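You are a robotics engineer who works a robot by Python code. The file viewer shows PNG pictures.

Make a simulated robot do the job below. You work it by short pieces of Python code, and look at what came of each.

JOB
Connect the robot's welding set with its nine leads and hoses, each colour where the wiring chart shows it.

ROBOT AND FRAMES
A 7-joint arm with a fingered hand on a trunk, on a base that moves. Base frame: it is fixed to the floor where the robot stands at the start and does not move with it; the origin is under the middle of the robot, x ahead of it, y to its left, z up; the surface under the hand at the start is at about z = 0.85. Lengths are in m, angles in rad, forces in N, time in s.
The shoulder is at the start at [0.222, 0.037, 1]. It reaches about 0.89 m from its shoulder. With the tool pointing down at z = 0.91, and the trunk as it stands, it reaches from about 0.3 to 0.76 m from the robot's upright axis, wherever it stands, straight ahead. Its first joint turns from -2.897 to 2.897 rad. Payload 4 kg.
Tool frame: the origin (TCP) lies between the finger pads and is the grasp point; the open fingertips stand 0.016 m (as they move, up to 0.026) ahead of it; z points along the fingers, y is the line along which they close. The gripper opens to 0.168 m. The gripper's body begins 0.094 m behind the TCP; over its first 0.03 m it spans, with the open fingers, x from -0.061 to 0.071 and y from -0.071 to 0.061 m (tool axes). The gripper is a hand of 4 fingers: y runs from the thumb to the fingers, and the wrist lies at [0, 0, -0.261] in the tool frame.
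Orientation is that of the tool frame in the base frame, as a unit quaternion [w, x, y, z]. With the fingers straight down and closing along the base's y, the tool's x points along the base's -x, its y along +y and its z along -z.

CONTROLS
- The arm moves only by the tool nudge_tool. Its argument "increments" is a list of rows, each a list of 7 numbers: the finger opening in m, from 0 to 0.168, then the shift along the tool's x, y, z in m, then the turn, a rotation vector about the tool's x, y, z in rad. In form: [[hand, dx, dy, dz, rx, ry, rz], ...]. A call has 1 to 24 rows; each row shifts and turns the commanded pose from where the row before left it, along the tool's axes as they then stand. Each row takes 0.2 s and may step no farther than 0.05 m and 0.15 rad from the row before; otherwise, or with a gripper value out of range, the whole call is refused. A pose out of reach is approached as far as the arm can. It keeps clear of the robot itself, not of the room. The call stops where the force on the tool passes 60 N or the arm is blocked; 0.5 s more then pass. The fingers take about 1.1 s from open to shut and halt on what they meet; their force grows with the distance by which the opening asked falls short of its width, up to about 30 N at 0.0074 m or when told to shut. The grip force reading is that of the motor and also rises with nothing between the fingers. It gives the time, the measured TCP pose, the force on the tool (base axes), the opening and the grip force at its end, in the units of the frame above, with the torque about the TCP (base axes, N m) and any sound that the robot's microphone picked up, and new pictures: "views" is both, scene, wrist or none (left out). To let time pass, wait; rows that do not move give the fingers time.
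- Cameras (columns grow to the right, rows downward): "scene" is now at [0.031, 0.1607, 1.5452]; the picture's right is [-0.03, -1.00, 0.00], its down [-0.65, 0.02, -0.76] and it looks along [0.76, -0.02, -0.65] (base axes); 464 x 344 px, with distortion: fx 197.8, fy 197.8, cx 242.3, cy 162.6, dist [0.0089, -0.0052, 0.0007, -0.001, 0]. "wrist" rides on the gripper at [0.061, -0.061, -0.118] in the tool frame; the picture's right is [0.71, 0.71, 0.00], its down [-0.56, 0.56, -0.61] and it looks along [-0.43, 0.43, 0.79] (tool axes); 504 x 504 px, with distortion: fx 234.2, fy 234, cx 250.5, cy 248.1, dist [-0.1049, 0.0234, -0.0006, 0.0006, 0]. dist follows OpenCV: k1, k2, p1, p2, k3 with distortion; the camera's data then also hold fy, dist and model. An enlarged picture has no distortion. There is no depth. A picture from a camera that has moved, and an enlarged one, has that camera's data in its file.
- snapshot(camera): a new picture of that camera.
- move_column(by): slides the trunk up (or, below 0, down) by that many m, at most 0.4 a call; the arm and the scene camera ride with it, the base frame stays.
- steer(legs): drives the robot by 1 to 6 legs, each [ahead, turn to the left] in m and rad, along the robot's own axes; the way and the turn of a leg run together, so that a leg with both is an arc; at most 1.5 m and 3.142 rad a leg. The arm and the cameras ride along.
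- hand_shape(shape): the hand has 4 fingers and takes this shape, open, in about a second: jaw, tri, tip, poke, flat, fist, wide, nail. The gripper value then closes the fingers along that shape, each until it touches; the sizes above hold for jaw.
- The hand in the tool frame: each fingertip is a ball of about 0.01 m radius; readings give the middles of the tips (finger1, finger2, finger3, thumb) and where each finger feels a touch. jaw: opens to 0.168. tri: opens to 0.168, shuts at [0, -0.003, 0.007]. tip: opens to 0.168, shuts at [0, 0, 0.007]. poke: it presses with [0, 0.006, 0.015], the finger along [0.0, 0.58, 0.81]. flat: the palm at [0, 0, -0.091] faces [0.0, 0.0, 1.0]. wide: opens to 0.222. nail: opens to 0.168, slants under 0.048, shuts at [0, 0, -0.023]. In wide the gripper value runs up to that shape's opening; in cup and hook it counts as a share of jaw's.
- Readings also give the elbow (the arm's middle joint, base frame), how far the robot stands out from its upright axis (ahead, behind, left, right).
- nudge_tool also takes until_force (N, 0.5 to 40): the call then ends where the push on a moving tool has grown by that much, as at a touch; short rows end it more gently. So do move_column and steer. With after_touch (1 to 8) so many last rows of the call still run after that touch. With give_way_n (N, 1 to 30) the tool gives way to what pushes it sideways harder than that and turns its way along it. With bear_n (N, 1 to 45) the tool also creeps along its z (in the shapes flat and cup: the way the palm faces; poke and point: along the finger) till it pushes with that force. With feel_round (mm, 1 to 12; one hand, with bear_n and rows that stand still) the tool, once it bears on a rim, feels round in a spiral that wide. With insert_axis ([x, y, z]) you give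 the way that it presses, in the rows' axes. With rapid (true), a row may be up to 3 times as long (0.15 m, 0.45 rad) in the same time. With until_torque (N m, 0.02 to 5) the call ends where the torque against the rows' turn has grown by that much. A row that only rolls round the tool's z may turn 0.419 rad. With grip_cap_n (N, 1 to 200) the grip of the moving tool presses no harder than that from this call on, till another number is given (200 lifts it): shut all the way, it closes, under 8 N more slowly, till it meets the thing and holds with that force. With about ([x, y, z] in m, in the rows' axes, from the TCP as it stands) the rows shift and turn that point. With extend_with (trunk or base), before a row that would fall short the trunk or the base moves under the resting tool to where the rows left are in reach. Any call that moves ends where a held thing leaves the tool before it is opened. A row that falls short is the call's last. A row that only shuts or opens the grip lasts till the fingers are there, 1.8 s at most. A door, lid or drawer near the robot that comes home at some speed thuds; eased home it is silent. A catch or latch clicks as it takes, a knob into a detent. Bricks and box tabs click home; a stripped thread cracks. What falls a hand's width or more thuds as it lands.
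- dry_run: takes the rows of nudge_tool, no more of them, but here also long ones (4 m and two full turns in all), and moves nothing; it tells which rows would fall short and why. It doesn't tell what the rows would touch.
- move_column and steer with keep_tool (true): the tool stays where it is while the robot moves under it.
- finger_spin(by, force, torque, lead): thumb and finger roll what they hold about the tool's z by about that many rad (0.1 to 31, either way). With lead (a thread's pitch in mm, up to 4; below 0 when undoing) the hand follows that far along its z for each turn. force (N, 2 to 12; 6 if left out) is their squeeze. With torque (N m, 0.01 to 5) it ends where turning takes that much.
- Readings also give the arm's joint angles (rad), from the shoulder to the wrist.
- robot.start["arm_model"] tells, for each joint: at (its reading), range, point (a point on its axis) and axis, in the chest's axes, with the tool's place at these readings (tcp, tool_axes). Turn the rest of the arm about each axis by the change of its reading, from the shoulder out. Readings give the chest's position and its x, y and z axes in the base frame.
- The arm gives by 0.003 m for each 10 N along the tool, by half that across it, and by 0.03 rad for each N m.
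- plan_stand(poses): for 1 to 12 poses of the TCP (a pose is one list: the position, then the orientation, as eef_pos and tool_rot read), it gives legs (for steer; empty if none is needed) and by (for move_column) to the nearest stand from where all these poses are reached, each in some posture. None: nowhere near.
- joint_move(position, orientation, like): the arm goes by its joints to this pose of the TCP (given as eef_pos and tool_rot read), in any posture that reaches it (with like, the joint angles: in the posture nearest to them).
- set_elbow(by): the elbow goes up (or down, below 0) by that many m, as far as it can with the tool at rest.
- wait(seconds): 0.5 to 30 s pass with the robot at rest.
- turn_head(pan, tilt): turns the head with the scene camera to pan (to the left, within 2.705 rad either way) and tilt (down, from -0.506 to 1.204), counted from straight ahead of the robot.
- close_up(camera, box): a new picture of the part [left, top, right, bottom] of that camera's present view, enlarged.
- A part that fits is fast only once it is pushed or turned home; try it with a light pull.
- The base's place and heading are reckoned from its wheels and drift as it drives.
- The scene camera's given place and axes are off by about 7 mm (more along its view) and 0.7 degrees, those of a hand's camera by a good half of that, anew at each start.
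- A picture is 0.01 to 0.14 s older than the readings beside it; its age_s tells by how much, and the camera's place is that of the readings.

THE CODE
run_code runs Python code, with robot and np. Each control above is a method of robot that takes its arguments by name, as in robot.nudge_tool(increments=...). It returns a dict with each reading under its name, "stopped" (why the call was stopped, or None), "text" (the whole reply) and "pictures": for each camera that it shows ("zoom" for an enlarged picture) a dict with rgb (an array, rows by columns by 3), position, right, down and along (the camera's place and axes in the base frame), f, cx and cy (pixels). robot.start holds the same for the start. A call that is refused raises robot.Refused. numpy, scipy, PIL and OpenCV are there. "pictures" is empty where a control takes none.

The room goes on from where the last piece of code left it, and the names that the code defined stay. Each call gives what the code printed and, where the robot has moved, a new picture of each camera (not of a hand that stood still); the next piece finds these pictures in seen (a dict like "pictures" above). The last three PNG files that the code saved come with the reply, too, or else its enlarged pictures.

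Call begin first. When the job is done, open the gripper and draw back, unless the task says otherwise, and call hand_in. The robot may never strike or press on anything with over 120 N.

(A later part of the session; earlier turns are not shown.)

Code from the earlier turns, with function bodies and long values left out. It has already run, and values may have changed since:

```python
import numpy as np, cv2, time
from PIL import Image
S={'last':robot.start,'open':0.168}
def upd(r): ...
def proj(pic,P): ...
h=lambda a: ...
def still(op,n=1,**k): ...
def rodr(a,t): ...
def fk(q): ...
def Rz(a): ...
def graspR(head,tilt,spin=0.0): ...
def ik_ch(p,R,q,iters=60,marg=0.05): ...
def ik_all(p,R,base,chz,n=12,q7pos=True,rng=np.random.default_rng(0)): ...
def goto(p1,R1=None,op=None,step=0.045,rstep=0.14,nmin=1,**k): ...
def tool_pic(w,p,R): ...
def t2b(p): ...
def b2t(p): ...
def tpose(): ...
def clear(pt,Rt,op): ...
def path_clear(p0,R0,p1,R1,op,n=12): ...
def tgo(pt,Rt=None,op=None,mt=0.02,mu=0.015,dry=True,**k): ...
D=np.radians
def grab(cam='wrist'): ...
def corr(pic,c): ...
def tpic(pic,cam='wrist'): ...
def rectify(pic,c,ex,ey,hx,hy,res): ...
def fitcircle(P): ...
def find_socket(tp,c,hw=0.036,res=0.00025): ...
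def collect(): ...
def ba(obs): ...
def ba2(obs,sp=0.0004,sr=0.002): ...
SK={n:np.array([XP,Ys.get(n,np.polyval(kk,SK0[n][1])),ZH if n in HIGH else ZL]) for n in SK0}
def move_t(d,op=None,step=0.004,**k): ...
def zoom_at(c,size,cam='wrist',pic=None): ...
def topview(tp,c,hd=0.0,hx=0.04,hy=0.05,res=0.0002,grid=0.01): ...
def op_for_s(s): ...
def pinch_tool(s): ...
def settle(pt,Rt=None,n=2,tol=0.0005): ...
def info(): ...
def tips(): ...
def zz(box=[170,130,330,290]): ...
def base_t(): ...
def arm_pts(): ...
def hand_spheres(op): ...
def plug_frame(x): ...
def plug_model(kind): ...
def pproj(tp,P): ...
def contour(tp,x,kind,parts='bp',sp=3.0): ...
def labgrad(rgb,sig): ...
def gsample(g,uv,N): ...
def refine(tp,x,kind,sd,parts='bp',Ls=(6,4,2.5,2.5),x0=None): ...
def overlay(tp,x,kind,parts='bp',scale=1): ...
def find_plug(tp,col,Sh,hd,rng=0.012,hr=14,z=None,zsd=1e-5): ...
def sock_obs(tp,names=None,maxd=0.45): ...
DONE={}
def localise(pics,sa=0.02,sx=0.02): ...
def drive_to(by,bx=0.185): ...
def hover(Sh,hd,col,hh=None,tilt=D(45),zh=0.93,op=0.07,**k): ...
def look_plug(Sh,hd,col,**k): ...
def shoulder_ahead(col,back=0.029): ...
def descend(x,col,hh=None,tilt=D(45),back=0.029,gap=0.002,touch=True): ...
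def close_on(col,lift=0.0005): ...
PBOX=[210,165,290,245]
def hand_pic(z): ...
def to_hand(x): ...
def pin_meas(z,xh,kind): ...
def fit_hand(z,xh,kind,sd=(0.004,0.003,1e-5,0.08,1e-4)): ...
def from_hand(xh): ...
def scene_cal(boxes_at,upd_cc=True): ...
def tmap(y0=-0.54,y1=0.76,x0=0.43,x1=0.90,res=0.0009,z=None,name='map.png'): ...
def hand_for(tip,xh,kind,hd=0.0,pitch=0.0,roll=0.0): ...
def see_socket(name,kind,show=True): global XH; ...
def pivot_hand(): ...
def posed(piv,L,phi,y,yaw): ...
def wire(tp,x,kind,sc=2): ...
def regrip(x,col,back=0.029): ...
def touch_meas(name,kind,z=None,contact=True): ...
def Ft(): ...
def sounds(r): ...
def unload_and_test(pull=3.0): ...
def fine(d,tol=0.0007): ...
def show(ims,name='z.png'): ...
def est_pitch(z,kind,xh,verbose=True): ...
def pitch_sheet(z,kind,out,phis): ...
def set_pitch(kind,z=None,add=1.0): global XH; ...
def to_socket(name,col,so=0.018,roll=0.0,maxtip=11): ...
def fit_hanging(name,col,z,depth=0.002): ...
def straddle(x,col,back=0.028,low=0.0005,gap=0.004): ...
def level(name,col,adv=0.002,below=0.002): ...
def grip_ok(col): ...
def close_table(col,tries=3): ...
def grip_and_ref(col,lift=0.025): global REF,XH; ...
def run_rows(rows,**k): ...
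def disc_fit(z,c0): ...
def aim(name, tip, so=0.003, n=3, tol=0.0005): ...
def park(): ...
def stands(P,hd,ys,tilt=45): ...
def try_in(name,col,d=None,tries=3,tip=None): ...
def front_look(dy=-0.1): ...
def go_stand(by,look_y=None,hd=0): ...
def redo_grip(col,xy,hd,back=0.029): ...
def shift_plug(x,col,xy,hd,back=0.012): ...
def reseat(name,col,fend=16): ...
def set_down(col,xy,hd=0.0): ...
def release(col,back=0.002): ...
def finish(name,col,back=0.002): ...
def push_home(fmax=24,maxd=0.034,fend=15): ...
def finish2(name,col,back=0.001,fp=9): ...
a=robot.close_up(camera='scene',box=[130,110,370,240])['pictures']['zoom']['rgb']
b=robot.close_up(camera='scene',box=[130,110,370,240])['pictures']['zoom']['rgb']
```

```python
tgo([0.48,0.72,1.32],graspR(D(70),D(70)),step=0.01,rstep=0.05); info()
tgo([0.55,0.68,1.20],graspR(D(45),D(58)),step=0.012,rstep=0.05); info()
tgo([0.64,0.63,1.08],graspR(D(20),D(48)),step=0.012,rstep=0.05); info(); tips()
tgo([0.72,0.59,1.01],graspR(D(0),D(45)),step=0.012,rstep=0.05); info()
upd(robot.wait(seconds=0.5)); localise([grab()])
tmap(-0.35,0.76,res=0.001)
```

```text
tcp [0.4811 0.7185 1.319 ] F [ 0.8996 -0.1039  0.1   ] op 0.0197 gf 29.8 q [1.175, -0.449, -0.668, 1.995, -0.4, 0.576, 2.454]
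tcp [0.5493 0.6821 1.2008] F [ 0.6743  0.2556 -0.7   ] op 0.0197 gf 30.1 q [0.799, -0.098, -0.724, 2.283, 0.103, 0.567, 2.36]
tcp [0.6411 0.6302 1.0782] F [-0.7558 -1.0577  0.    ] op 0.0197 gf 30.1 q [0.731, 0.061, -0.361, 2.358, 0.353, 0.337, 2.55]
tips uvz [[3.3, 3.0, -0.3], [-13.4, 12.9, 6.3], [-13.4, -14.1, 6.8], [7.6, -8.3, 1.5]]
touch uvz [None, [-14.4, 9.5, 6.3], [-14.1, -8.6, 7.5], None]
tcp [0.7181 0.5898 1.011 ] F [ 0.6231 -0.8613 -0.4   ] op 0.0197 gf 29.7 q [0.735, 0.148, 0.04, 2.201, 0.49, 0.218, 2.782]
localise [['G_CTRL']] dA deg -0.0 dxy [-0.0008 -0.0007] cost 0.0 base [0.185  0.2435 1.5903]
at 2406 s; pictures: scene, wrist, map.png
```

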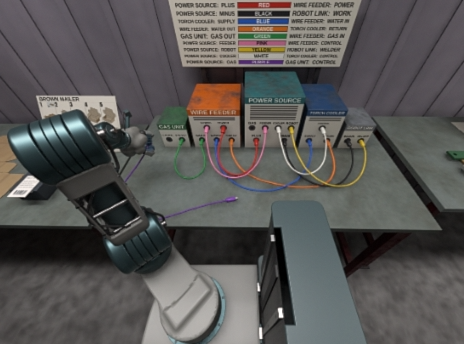

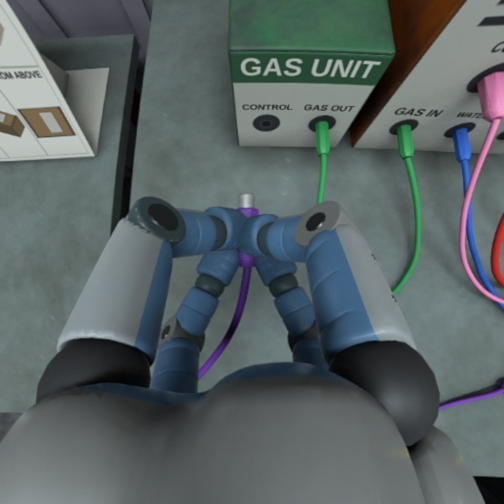

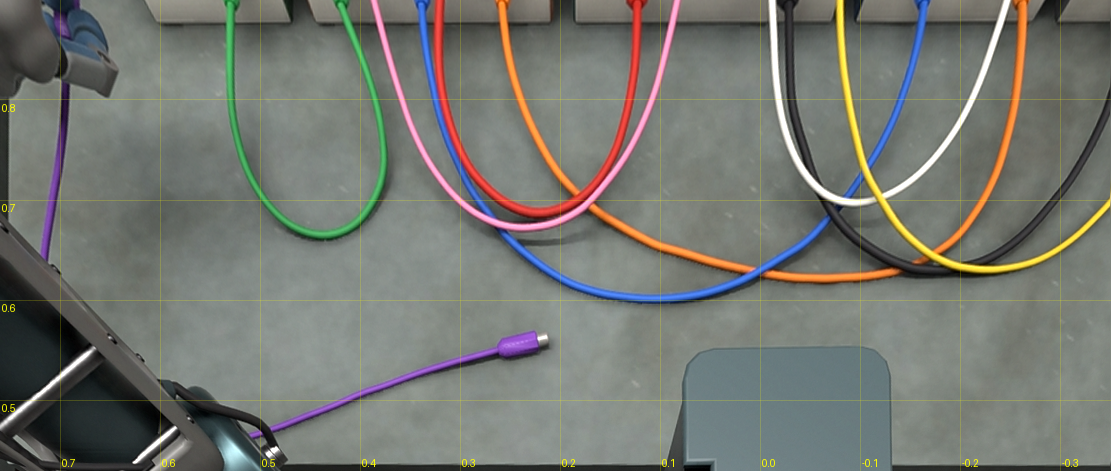

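```python
tgo([0.76,0.57,0.945],graspR(D(0),D(45)),step=0.012,rstep=0.05); info()
im0=set_pitch('ctrl')
d,im1=to_socket('G_CTRL','purple')
show([im0,im1,zz([170,120,330,280])['rgb']],'a.png'); info()
```

```text
tcp [0.7596 0.5701 0.9454] F [-0.187  -0.3675 -0.7   ] op 0.0197 gf 30.3 q [0.817, 0.178, 0.264, 2.182, 0.41, 0.012, 2.806]
pitch -6.0 score 7.3 XH [ 0.027  -0.0002 -0.0212 -0.002  -0.1047]
pitch 2.0 score 7.5 XH [ 0.0266 -0.0004 -0.0169  0.0221  0.0349]
fit 0.81 XH [ 0.0265 -0.0003 -0.0169  0.007   0.0349] | ring r 0.01612 sock-map [0.5999 0.2934 0.    ] sock-tip mm [18.3585  0.4305 -0.0066] yaw,pitch [-0.8 -0. ]
tcp [0.8221 0.5701 0.9235] F [ 0.   0.  -0.3] op 0.0197 gf 30.1 q [0.885, 0.183, 0.473, 1.918, 0.363, 0.075, 2.745]
at 2423 s; pictures: scene, wrist, a.png
```

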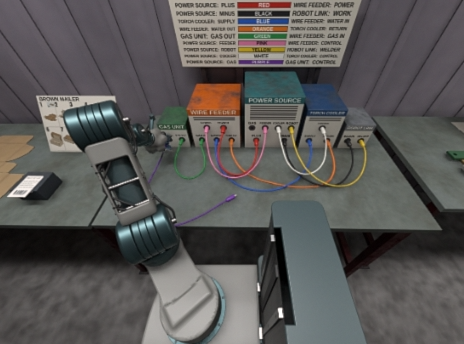

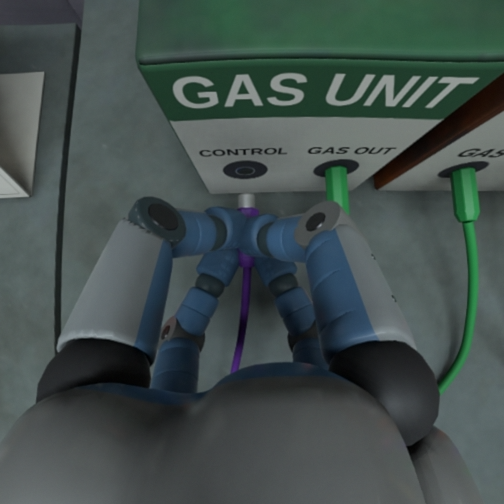

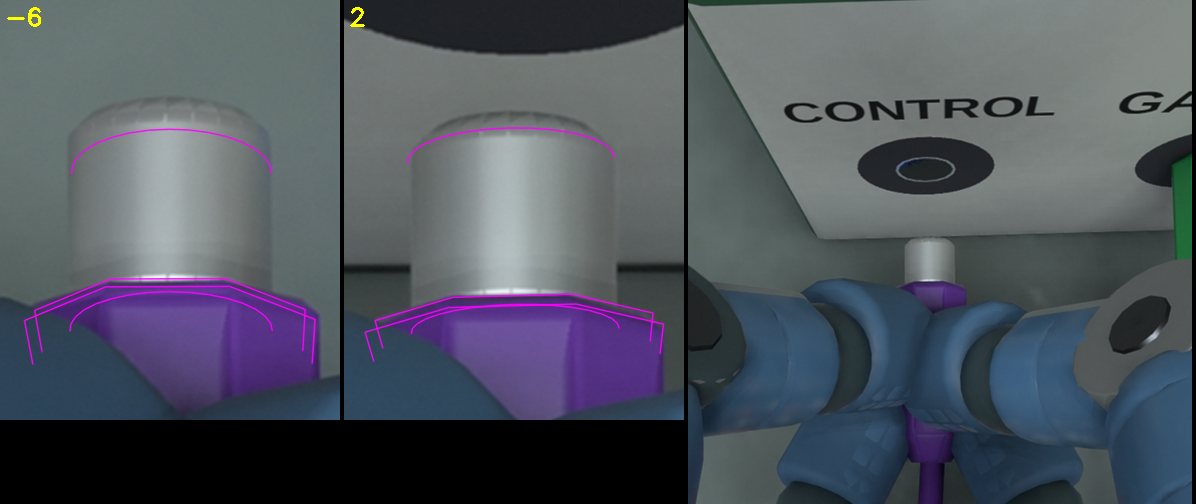

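```python
ims=try_in('G_CTRL','purple',d); print(S['in']); show(ims,'a.png')
```

```text
aim 1.0 [ 5.4  0.8 -2.5]
   aim 0.99 [ 3.3 -0.9 -0.1]
   aim 1.0 [2.3 0.2 0.2]
disc 0.99 sock-map [-0.5  0.5  0.8] pinfit 0.61 | hole-tip (model) [-1.4 -0.2  3.2] (if touching) [ 0.  -0.1 -1.5] tip z in hand if touching -11.8 model -16.5
  try 0 stopped True pin shortened 2.3 F [-0.7  0.3 -0.1]
ENTERED?
True
at 2434 s; pictures: scene, wrist, a.png
```

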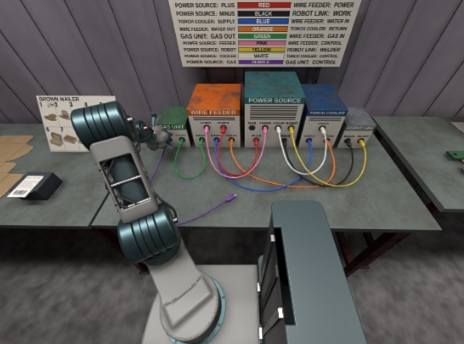

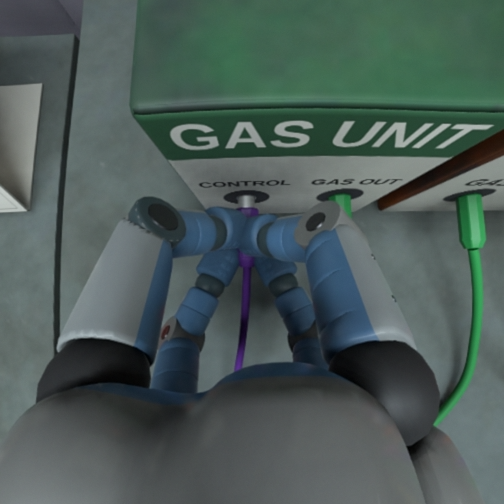

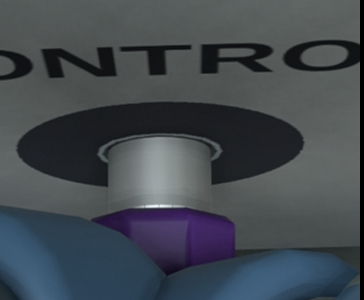

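```python
ok=push_home(maxd=0.028)
show([zz(PBOX)['rgb'][60:360,70:430]],'a.png'); tips()
```

```text
push 0.5:4 2.0:4 3.5:5 3.8:9 5.3:12 9.2:8*SNAP 9.7:10 10.0:15 F [-15.2  -1.8   2.9] snap True
tips uvz [[3.3, 3.0, -0.3], [-13.4, 12.9, 6.3], [-14.4, -14.1, 6.0], [7.6, -8.3, 1.5]]
touch uvz [None, [-14.1, 8.8, 5.8], [-13.6, -8.6, 6.4], None]
at 2444 s; pictures: scene, wrist, a.png
```

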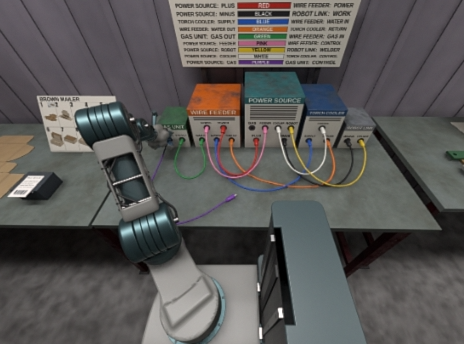

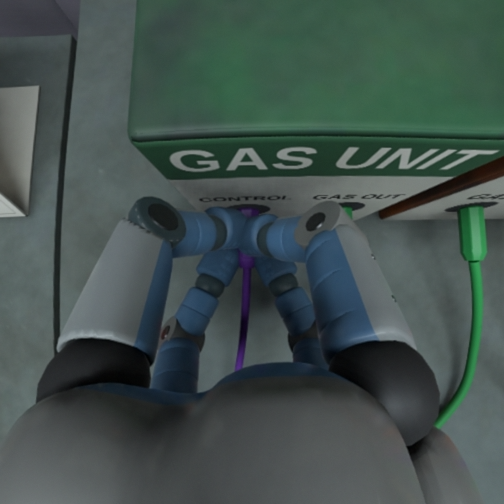

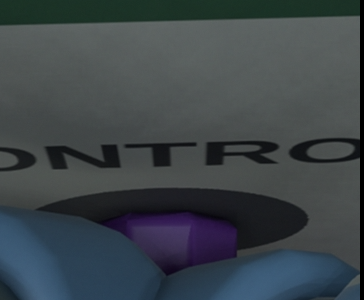

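```python
def unload_and_test(pull=3.0):
    for i in range(14):
        f=Ft()
        if f[0]>-1.5: break
        move_t([-min(0.003,max(0.0008,-f[0]/4500)),0,0])
    pa=tpose()[0]; fa=Ft(); log=[]; ss=[]
    for i in range(5):
        r=move_t([-0.001,0,0]); f=Ft(); log.append(float(round(f[0],1))); ss+=sounds(r)
        if f[0]>pull-0.5: break
    print('unloaded',fa,'pull',log,'moved',((tpose()[0]-pa)*1000).round(1),ss)
    z=zz(PBOX)
    if Ft()[0]>1.0: move_t([0.0012,0,0])
    return z
show(finish2('G_CTRL','purple',back=0.002),'a.png'); info()
```

```text
unloaded [-1.  -0.1 -0.2] pull [1.0, 2.3, 5.1] moved [-1.9 -0.5 -1.2] []
repush [np.float64(-1.7), np.float64(1.1), np.float64(4.2), np.float64(6.9), np.float64(9.3)] left [-3.9 -0.6  0.3]
released [ 1.5 -0.   2.3] [ 0.9 -0.2 -0.6] []
tcp [0.8048 0.5701 0.9736] F [ 0.8772 -0.2014 -0.6   ] op 0.0603 gf 0.1 q [0.848, 0.213, 0.319, 1.943, 0.372, 0.195, 2.704]
at 2462 s; pictures: scene, wrist, a.png
```

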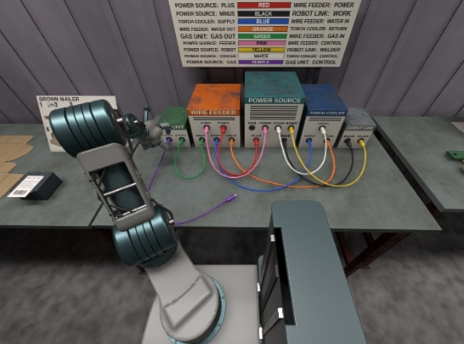

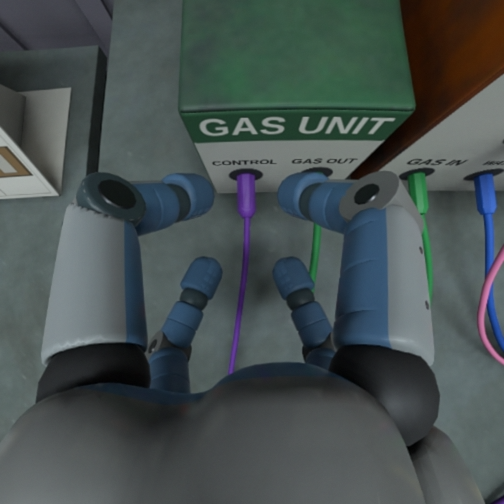

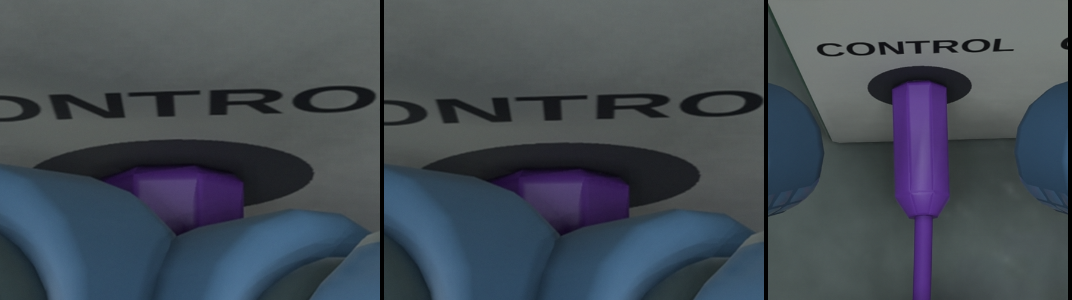

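```python
tgo([0.70,0.58,1.08],graspR(D(0),D(45)),op=0.07)
tmap(-0.1,0.76,res=0.0008); info()
stands([0.565,0.255,0.875],-62,[0.3,0.4,0.5,0.6])
stands([0.85,0.15,1.0],0,[0.3,0.4,0.5,0.6])
```

```text
tcp [0.7009 0.5816 1.0778] F [ 0.179   0.7797 -0.7   ] op 0.0699 gf 0.0 q [0.691, 0.187, -0.127, 2.121, 0.539, 0.436, 2.66]
 by 0.3 0 
 by 0.4 3 (0.21, array([ 0.18,  1.97,  0.53,  2.1 ,  0.35, -0.19,  2.79]))
 by 0.5 4 (0.25, array([ 0.95,  1.58,  0.4 ,  2.31,  0.09, -0.35,  2.48]))
 by 0.6 4 (0.57, array([ 1.05,  1.67,  0.57,  1.99, -0.05, -0.21,  2.3 ]))
 by 0.3 6 (0.91, array([ 1.34,  0.99,  0.46,  1.66, -0.54,  0.34,  1.97]))
 by 0.4 4 (0.79, array([ 1.48,  0.99,  0.67,  1.33, -0.68,  0.48,  1.98]))
 by 0.5 3 (0.78, array([ 2.06,  0.39,  0.75,  1.19, -0.68,  0.53,  2.04]))
 by 0.6 0
at 2463 s; pictures: scene, wrist, map.png
```

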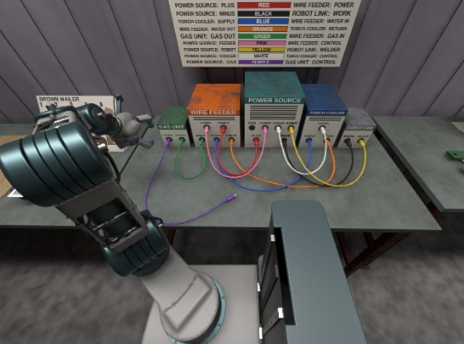

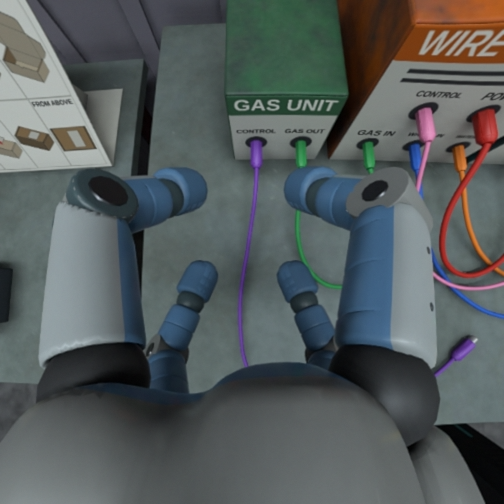

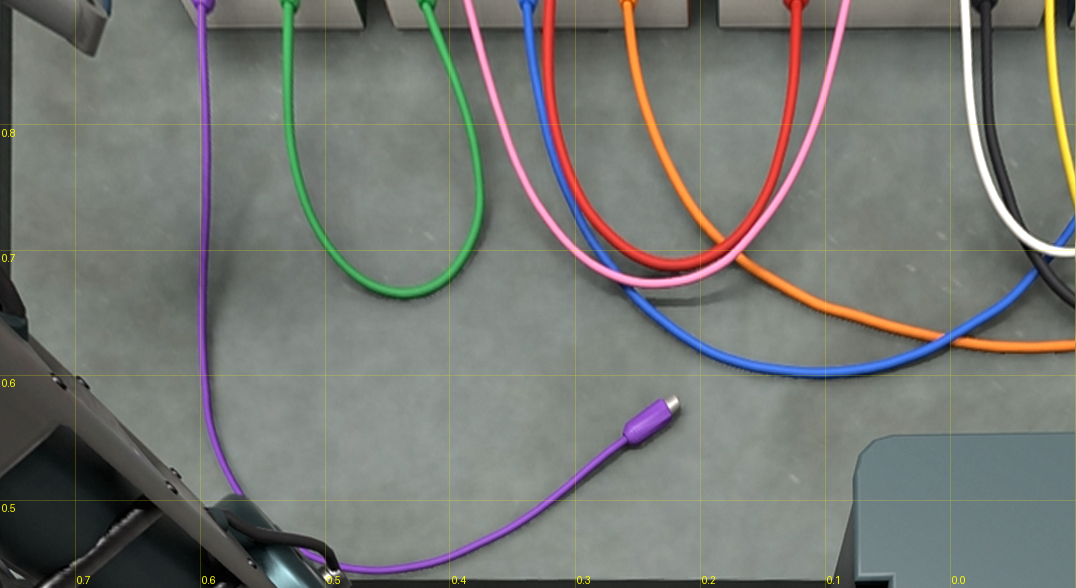

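```python
stands([0.555,0.25,0.875],-52,[0.5,0.55,0.6])
tgo([0.68,0.20,1.10],graspR(D(-10),D(50)),op=0.07,step=0.03)
drive_to(0.56); upd(robot.wait(seconds=0.5))
tgo([0.68,0.30,1.10],graspR(D(-10),D(52)),op=0.07,step=0.03); upd(robot.wait(seconds=0.5)); localise([grab()]); info()
```

```text
by 0.5 3 (0.28, array([ 0.6 ,  2.08,  0.53,  2.06, -0.14, -0.23,  2.18]))
 by 0.55 7 (0.38, array([ 1.06,  1.78,  0.48,  2.18, -0.26, -0.26,  2.03]))
 by 0.6 5 (0.52, array([ 1.05,  1.84,  0.6 ,  1.95, -0.29, -0.15,  2.02]))
base [0.1871 0.5554 1.5623] None
localise [['P_GAS']] dA deg 0.0 dxy [ 0.0003 -0.0076] cost 0.1 base [0.1868 0.5628 1.5623]
tcp [0.6792 0.307  1.1013] F [0.8468 0.1134 0.2   ] op 0.0699 gf 0.0 q [1.754, 1.115, -0.047, 2.066, -0.897, 0.426, 1.908]
at 2472 s; pictures: scene, wrist
```

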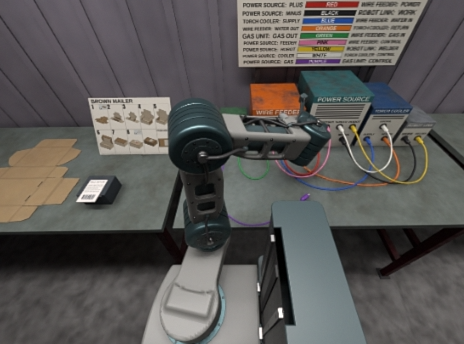

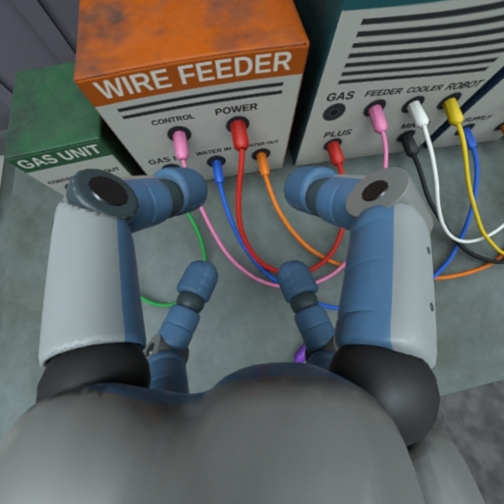

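```python
tgo([0.60,0.27,1.04],graspR(D(-40),D(45)),op=0.07,step=0.03,rstep=0.1)
x=hover((0.571,0.229),D(-52),'purple',zh=0.93,rng=0.016); info()
```

```text
purple shoulder [0.568  0.2262 0.8578] head [-53.1  -0. ] fit 0.88
tcp [0.5571 0.2479 0.9294] F [ 0.1949 -0.0448 -0.6   ] op 0.07 gf 0.1 q [1.433, 1.421, 0.171, 2.391, -0.271, -0.168, 2.026]
at 2476 s; pictures: scene, wrist, z.png
```

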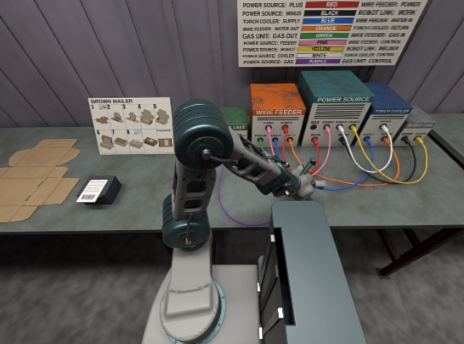

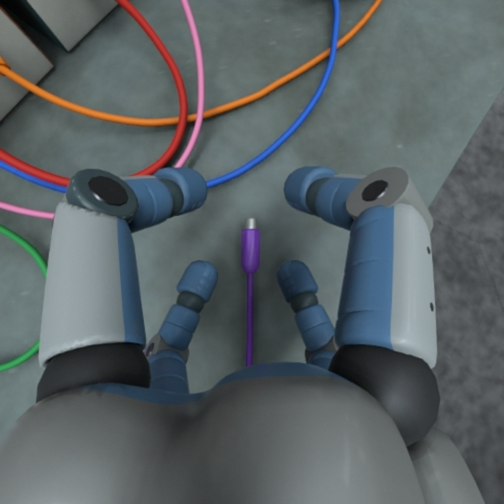

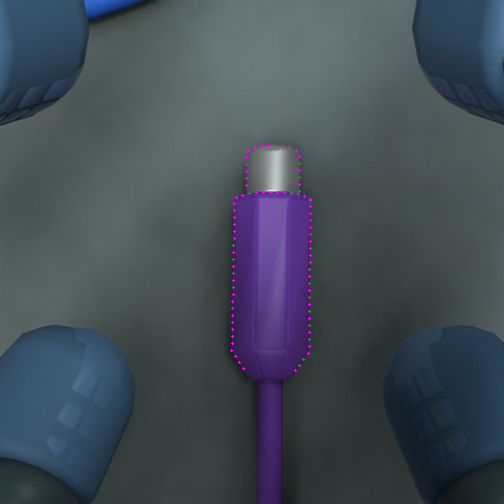

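```python
descend(x,'purple',back=0.029); im0=grip_and_ref('purple'); show([im0],'a.png'); info()
```

```text
refit 0.9 lat 1.3 fw 2.8
pinch height 0.0108
tips uvz [[18.4, 18.7, 7.6], [-17.7, 18.5, 6.6], [-19.2, -18.9, 5.9], [18.5, -18.4, 6.1]]
touch uvz [None, [-23.3, 15.0, 17.2], [-21.8, -14.1, 17.3], None]
grip try 0 g1 14.4 dz -2.7 op 0.0294 gf 29.7 F [-0.1  0.  -0.2] ok True
tips uvz [[1.3, 1.3, -3.8], [-14.1, 14.0, 5.1], [-14.4, -15.1, 4.6], [8.6, -8.4, 1.2]]
touch uvz [None, [-14.5, 8.8, 5.1], [-14.1, -8.3, 4.9], None]
in hand [ 0.0225 -0.0006 -0.0172  0.024   0.    ] 0.4 pivot [-0.0066  0.0004 -0.0142]
tcp [0.5542 0.2419 0.9008] F [ 0.2029 -0.457  -0.5   ] op 0.0294 gf 29.8 q [1.44, 1.419, 0.281, 2.384, -0.269, -0.264, 2.014]
at 2500 s; pictures: scene, wrist, a.png
```

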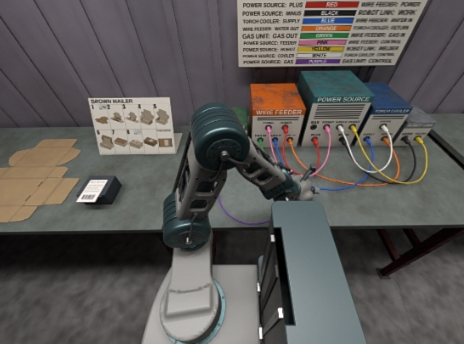

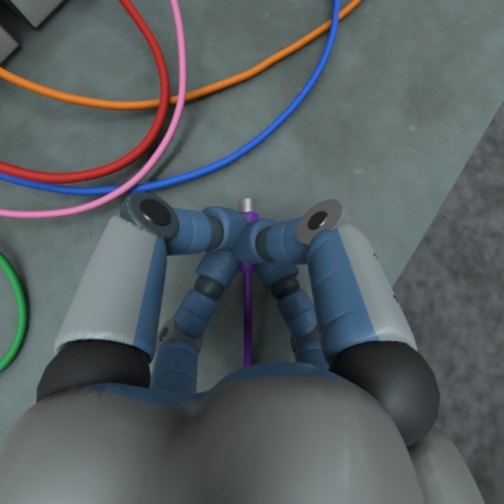

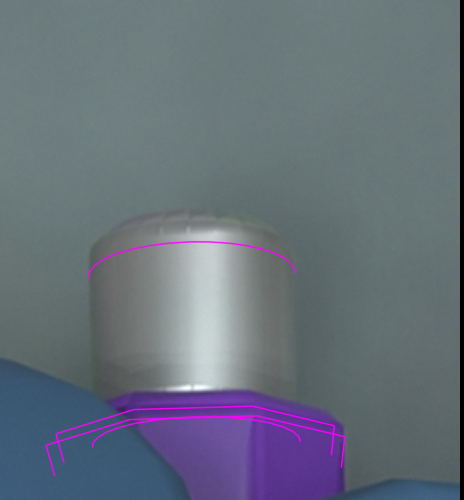

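```python
tgo([0.62,0.22,1.0],graspR(D(-35),D(45)),step=0.012,rstep=0.05); info()
tgo([0.70,0.18,1.06],graspR(D(-10),D(45)),step=0.012,rstep=0.05); info()
r=upd(robot.steer(legs=[[-0.22,0]],keep_tool=True)); print(r['stopped'],base_t()); upd(robot.wait(seconds=0.5)); localise([grab()])
tgo([0.76,0.15,1.02],graspR(D(0),D(45)),step=0.012,rstep=0.05); info(); upd(robot.wait(seconds=0.5)); localise([grab()]); tips()
```

```text
tcp [0.6195 0.2169 0.9992] F [-0.3754  0.5992  0.6   ] op 0.0294 gf 30.4 q [1.569, 1.306, 0.168, 2.089, -0.492, 0.204, 1.923]
tcp [0.7006 0.1818 1.0598] F [ 0.7414  0.548  -0.7   ] op 0.0294 gf 30.0 q [1.857, 0.96, 0.415, 1.515, -0.834, 0.583, 1.976]
None [0.1855 0.3472 1.5643]
localise [['P_GAS']] dA deg 0.0 dxy [0.0003 0.0043] cost 0.0 base [0.1852 0.343  1.5643]
tcp [0.7607 0.1499 1.0218] F [-0.3451  0.2845 -0.4   ] op 0.0294 gf 29.9 q [1.506, 1.063, 0.255, 1.895, -0.702, 0.394, 1.836]
localise [['P_GAS']] dA deg -0.0 dxy [ 0.0019 -0.0003] cost 0.0 base [0.1833 0.3433 1.5643]
tips uvz [[1.3, 1.3, -3.8], [-14.1, 14.0, 5.1], [-14.4, -15.1, 4.6], [8.6, -8.4, 1.2]]
touch uvz [None, [-13.5, 8.6, 4.6], [-14.6, -8.8, 4.6], None]
at 2521 s; pictures: scene, wrist
```

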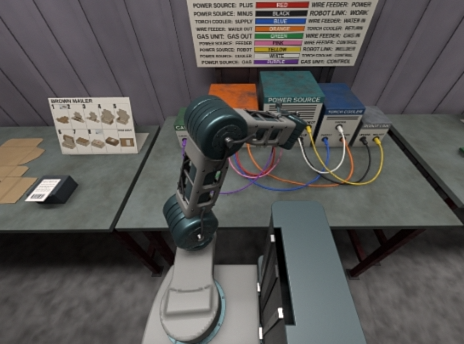

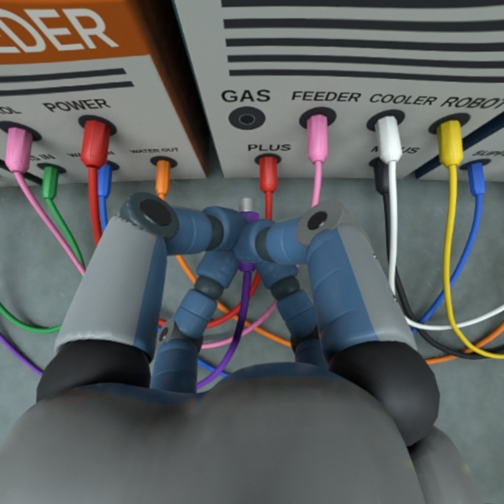

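```python
d,im1=to_socket('P_GAS','purple')
show([im1,zz([170,120,330,280])['rgb']],'a.png'); info()
```

```text
pitch 2.0 score 5.4 XH [ 0.024  -0.0007 -0.017  -0.0053  0.0349]
fit 0.56 XH [ 0.0255 -0.0044 -0.017   0.007   0.0349] | ring r 0.01618 sock-map [-2.1999 -0.7097  0.    ] sock-tip mm [14.7516  3.9945 -0.612 ] yaw,pitch [ 0.7 -0.2]
tcp [0.8239 0.1513 0.9982] F [-0.2476  0.2621  0.2   ] op 0.0294 gf 30.4 q [1.503, 0.895, 0.445, 1.665, -0.581, 0.408, 1.929]
at 2534 s; pictures: scene, wrist, a.png
```

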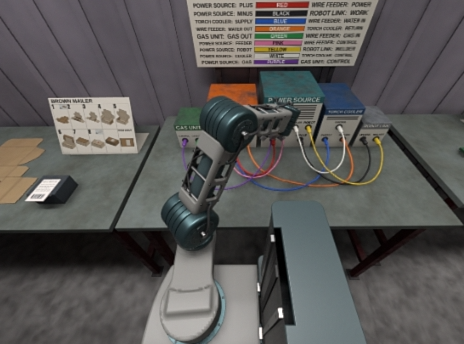

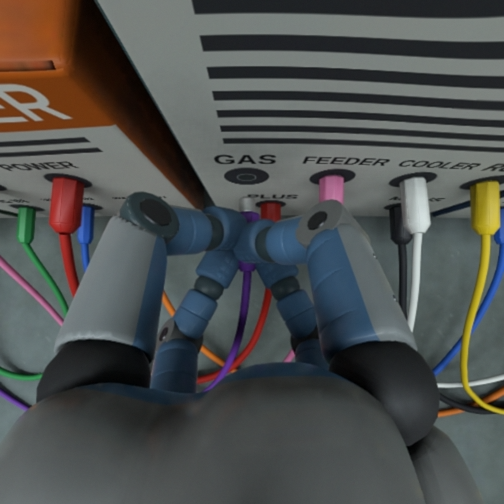

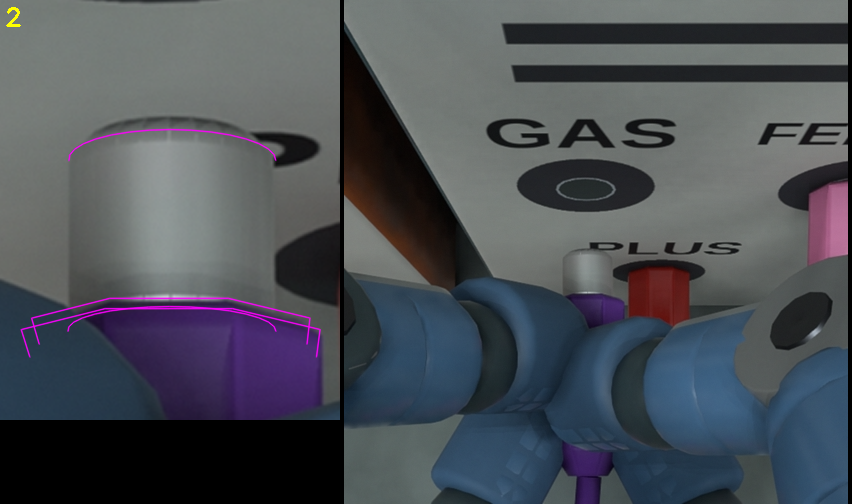

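```python
XH=np.array([0.024,-0.0007,-0.017,-0.0053,0.0349])
move_t([0.0112,0.0003,0.0],step=0.003)
z=zz(PBOX); xx,q,tph=fit_hand(z,XH,'ctrl'); print(xx,q)
show([wire(tph,xx,'ctrl')[100:700,200:800]],'a.png')
```

```text
[ 0.0239 -0.0007 -0.017  -0.0152  0.0349] 0.5056179775280899
at 2538 s; pictures: scene, wrist, a.png
```

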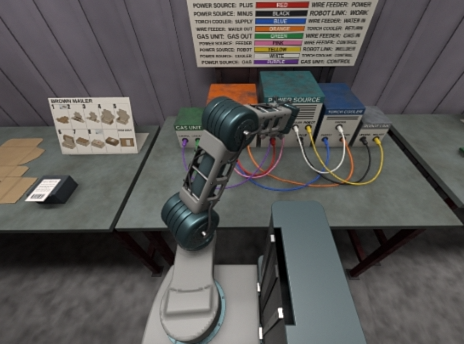

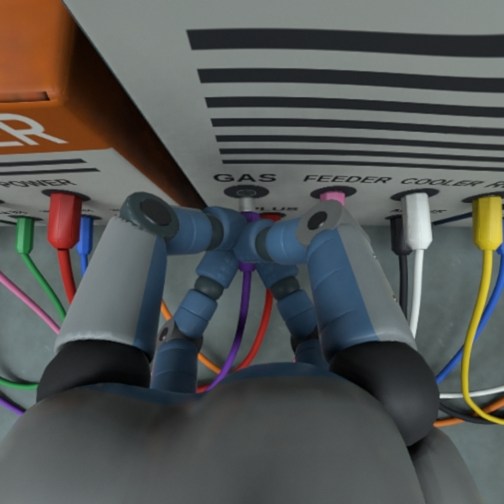

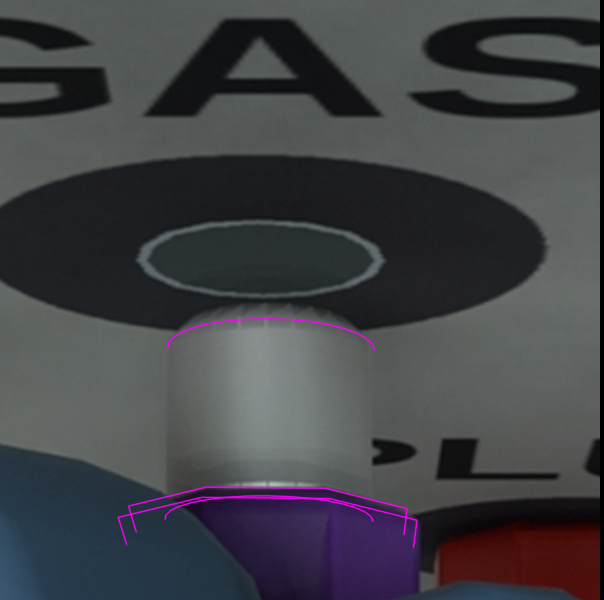

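```python
ims=try_in('P_GAS','purple',None); print(S['in']); show(ims,'a.png')
```

```text
aim 1.0 [ 4.3  0.6 -1.2]
   aim 1.0 [ 3.1 -0.4  0.1]
disc 1.0 sock-map [-2.   0.3  1.2] pinfit 0.55 | hole-tip (model) [-1.6 -0.2  2.8] (if touching) [-0.  -0.1 -2.9] tip z in hand if touching -11.0 model -16.6
  try 0 stopped True pin shortened 2.5 F [-0.4 -0.2 -0.6]
ENTERED?
True
at 2547 s; pictures: scene, wrist, a.png
```

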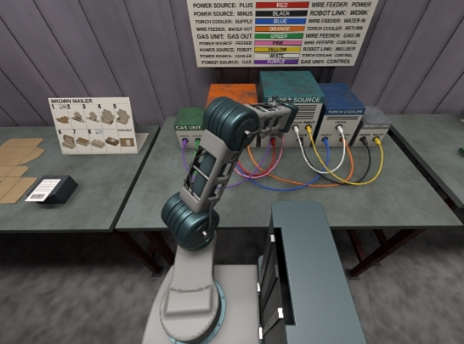

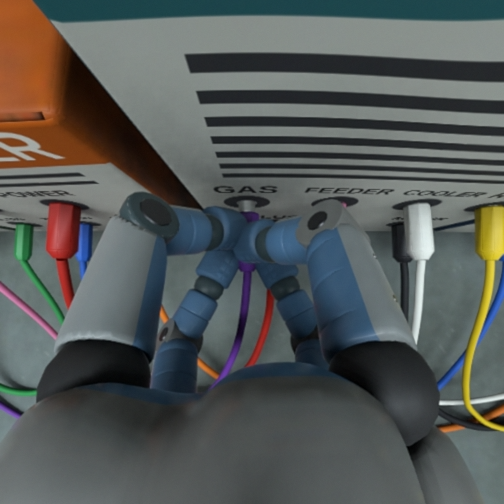

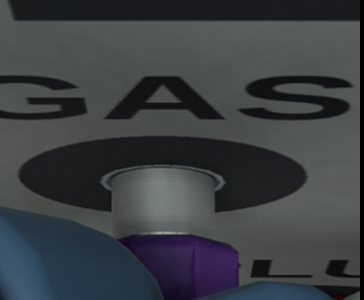

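```python
ok=push_home(maxd=0.028)
show([zz(PBOX)['rgb'][60:360,70:430]],'a.png'); tips()
```

```text
push 0.2:3 1.9:5 2.3:7 1.9:10 5.3:12 8.5:9*SNAP 6.6:11 8.1:16 F [-16.3   0.9   0.3] snap True
tips uvz [[1.3, 1.3, -3.8], [-14.2, 15.2, 3.8], [-13.9, -14.8, 4.3], [8.6, -8.4, 1.2]]
touch uvz [None, [-13.9, 8.2, 3.5], [-14.7, -8.3, 3.7], None]
at 2557 s; pictures: scene, wrist, a.png
```

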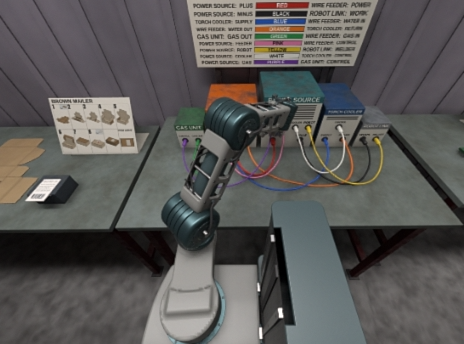

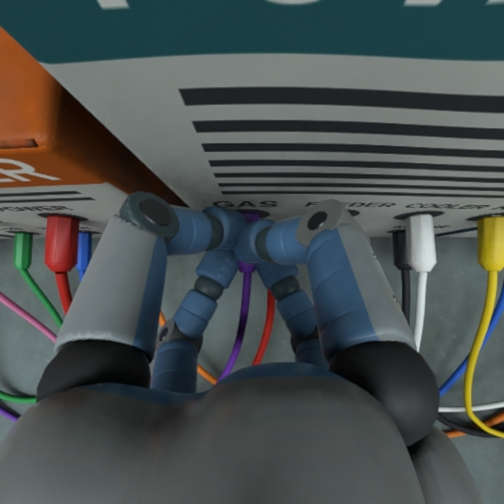

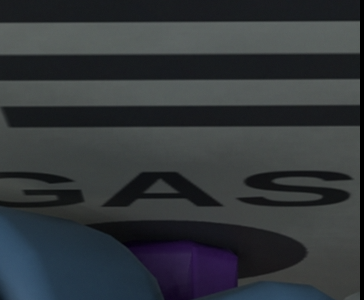

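```python
show(finish2('P_GAS','purple',back=0.003),'a.png'); info(); print(len(DONE),DONE)
```

```text
unloaded [ 0.3 -1.5 -1.4] pull [4.1] moved [-0.2 -0.1 -0.2] []
repush [np.float64(1.4), np.float64(3.3), np.float64(5.9), np.float64(7.3), np.float64(10.2)] left [-3.8  0.6 -1.8]
released [-3.   0.4  0.5] [-0.3 -0.   0.1] []
tcp [0.8052 0.1512 1.05  ] F [-0.3148 -0.0303  0.1   ] op 0.0594 gf 0.0 q [1.518, 0.922, 0.323, 1.662, -0.648, 0.517, 1.991]
18 {'T_SUP': 'blue', 'W_WIN': 'blue', 'W_WOUT': 'orange', 'T_RET': 'orange', 'R_WORK': 'black', 'P_MINUS': 'black', 'T_CTRL': 'white', 'P_COOLER': 'white', 'R_WELD': 'yellow', 'P_ROBOT': 'yellow', 'P_PLUS': 'red', 'W_POWER': 'red', 'G_OUT': 'green', 'W_GAS': 'green', 'P_FEEDER': 'pink', 'W_CTRL': 'pink', 'G_CTRL': 'purple', 'P_GAS': 'purple'}
at 2577 s; pictures: scene, wrist, a.png
```

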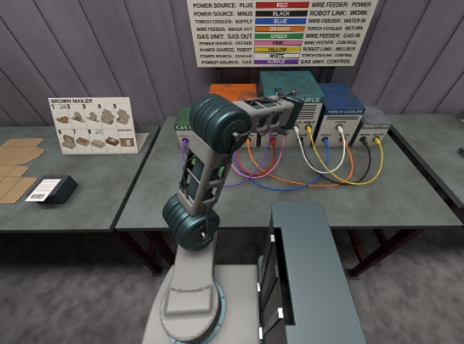

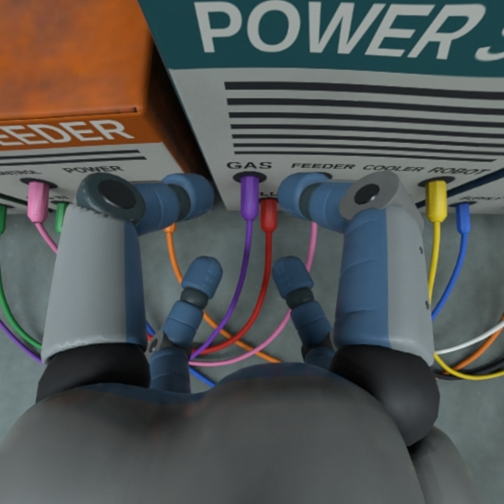

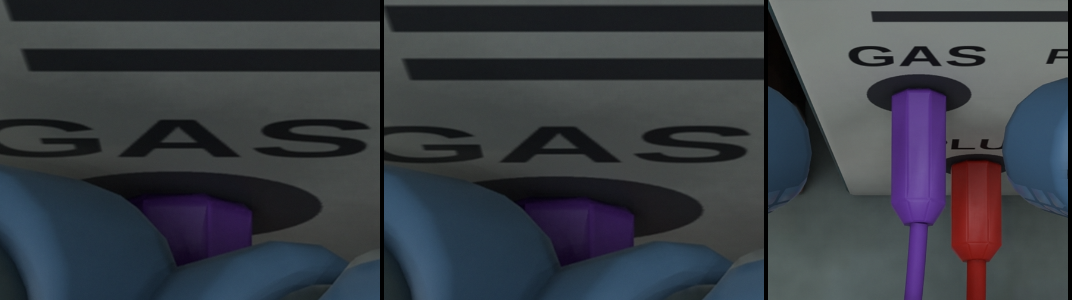

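```python
for n,v in sorted(SK.items(),key=lambda t:-t[1][1]): print(n,v.round(3),DONE[n])
def seat_view(n,dy=0.0,zt=1.06,xt=0.795):
    tgo([xt,SK[n][1]+dy,zt],graspR(0,D(45)),op=0.06,step=0.03); upd(robot.wait(seconds=0.5))
    im=cv2.resize(zoom_at(SK[n]-[0.008,0,0],0.05)['rgb'],(300,300)); im=np.clip(im*1.25,0,255).astype(np.uint8)
    im=np.ascontiguousarray(im); cv2.putText(im,n,(4,292),cv2.FONT_HERSHEY_SIMPLEX,0.6,(255,255,0),2); return im
names=[n for n,v in sorted(SK.items(),key=lambda t:-t[1][1])]
ims=[seat_view(n) for n in names[:10][::-1]][::-1]
Image.fromarray(np.vstack([np.hstack(ims[:5]),np.hstack(ims[5:10])])).save('a.png'); info()
```

```text
G_CTRL [0.877 0.57  0.906] purple
G_OUT [0.877 0.504 0.906] green
W_GAS [0.877 0.403 0.906] green
W_CTRL [0.877 0.368 0.981] pink
W_WIN [0.877 0.328 0.906] blue
W_POWER [0.877 0.287 0.981] red
W_WOUT [0.877 0.252 0.906] orange
P_GAS [0.877 0.15  0.981] purple
P_PLUS [0.877 0.127 0.906] red
P_FEEDER [0.877 0.088 0.981] pink
P_COOLER [0.877 0.026 0.981] white
P_MINUS [ 0.877 -0.013  0.906] black
P_ROBOT [ 0.877 -0.036  0.981] yellow
T_SUP [ 0.877 -0.138  0.906] blue
T_CTRL [ 0.877 -0.183  0.981] white
T_RET [ 0.877 -0.228  0.906] orange
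R_WORK [ 0.877 -0.332  0.906] black
R_WELD [ 0.877 -0.398  0.906] yellow
tcp [0.7953 0.5696 1.06  ] F [ 0.2541  0.6599 -0.2   ] op 0.0596 gf 0.1 q [0.653, 0.803, 0.07, 1.955, 0.077, 0.332, 2.412]
at 2591 s; pictures: scene, wrist, a.png
```

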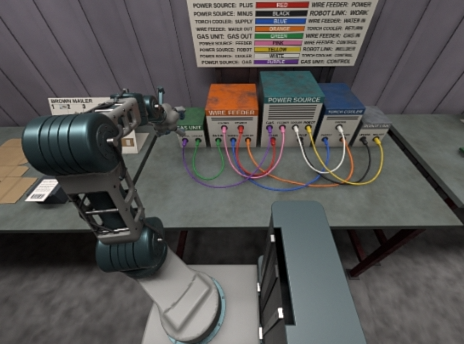

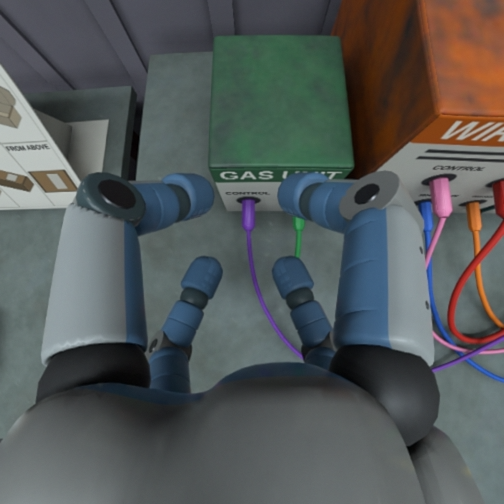

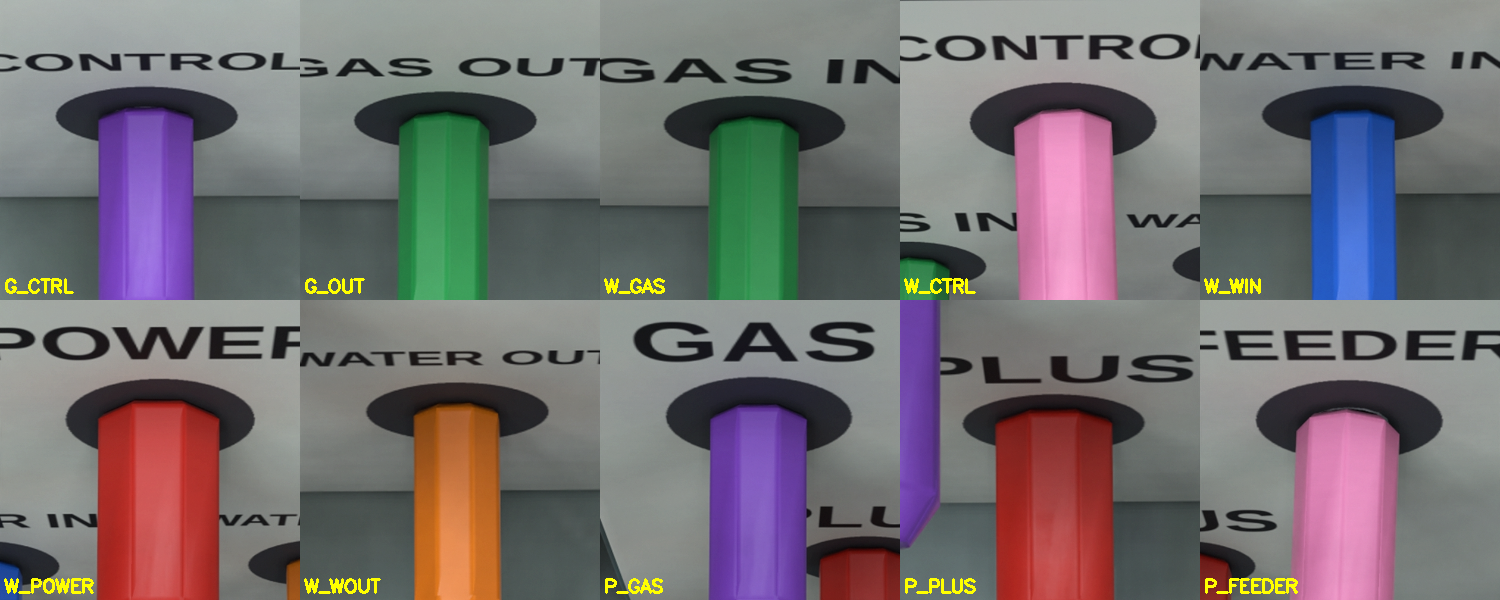

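```python
tgo([0.72,0.45,1.10],graspR(0,D(48)),op=0.06,step=0.03)
tgo([0.68,0.36,1.10],graspR(0,D(52)),op=0.06,step=0.03)
drive_to(-0.12); upd(robot.wait(seconds=0.5))
tmap(-0.55,0.76,res=0.001)
```

```text
base [ 0.1877 -0.1046  1.5763] None
at 2597 s; pictures: scene, wrist, map.png
```

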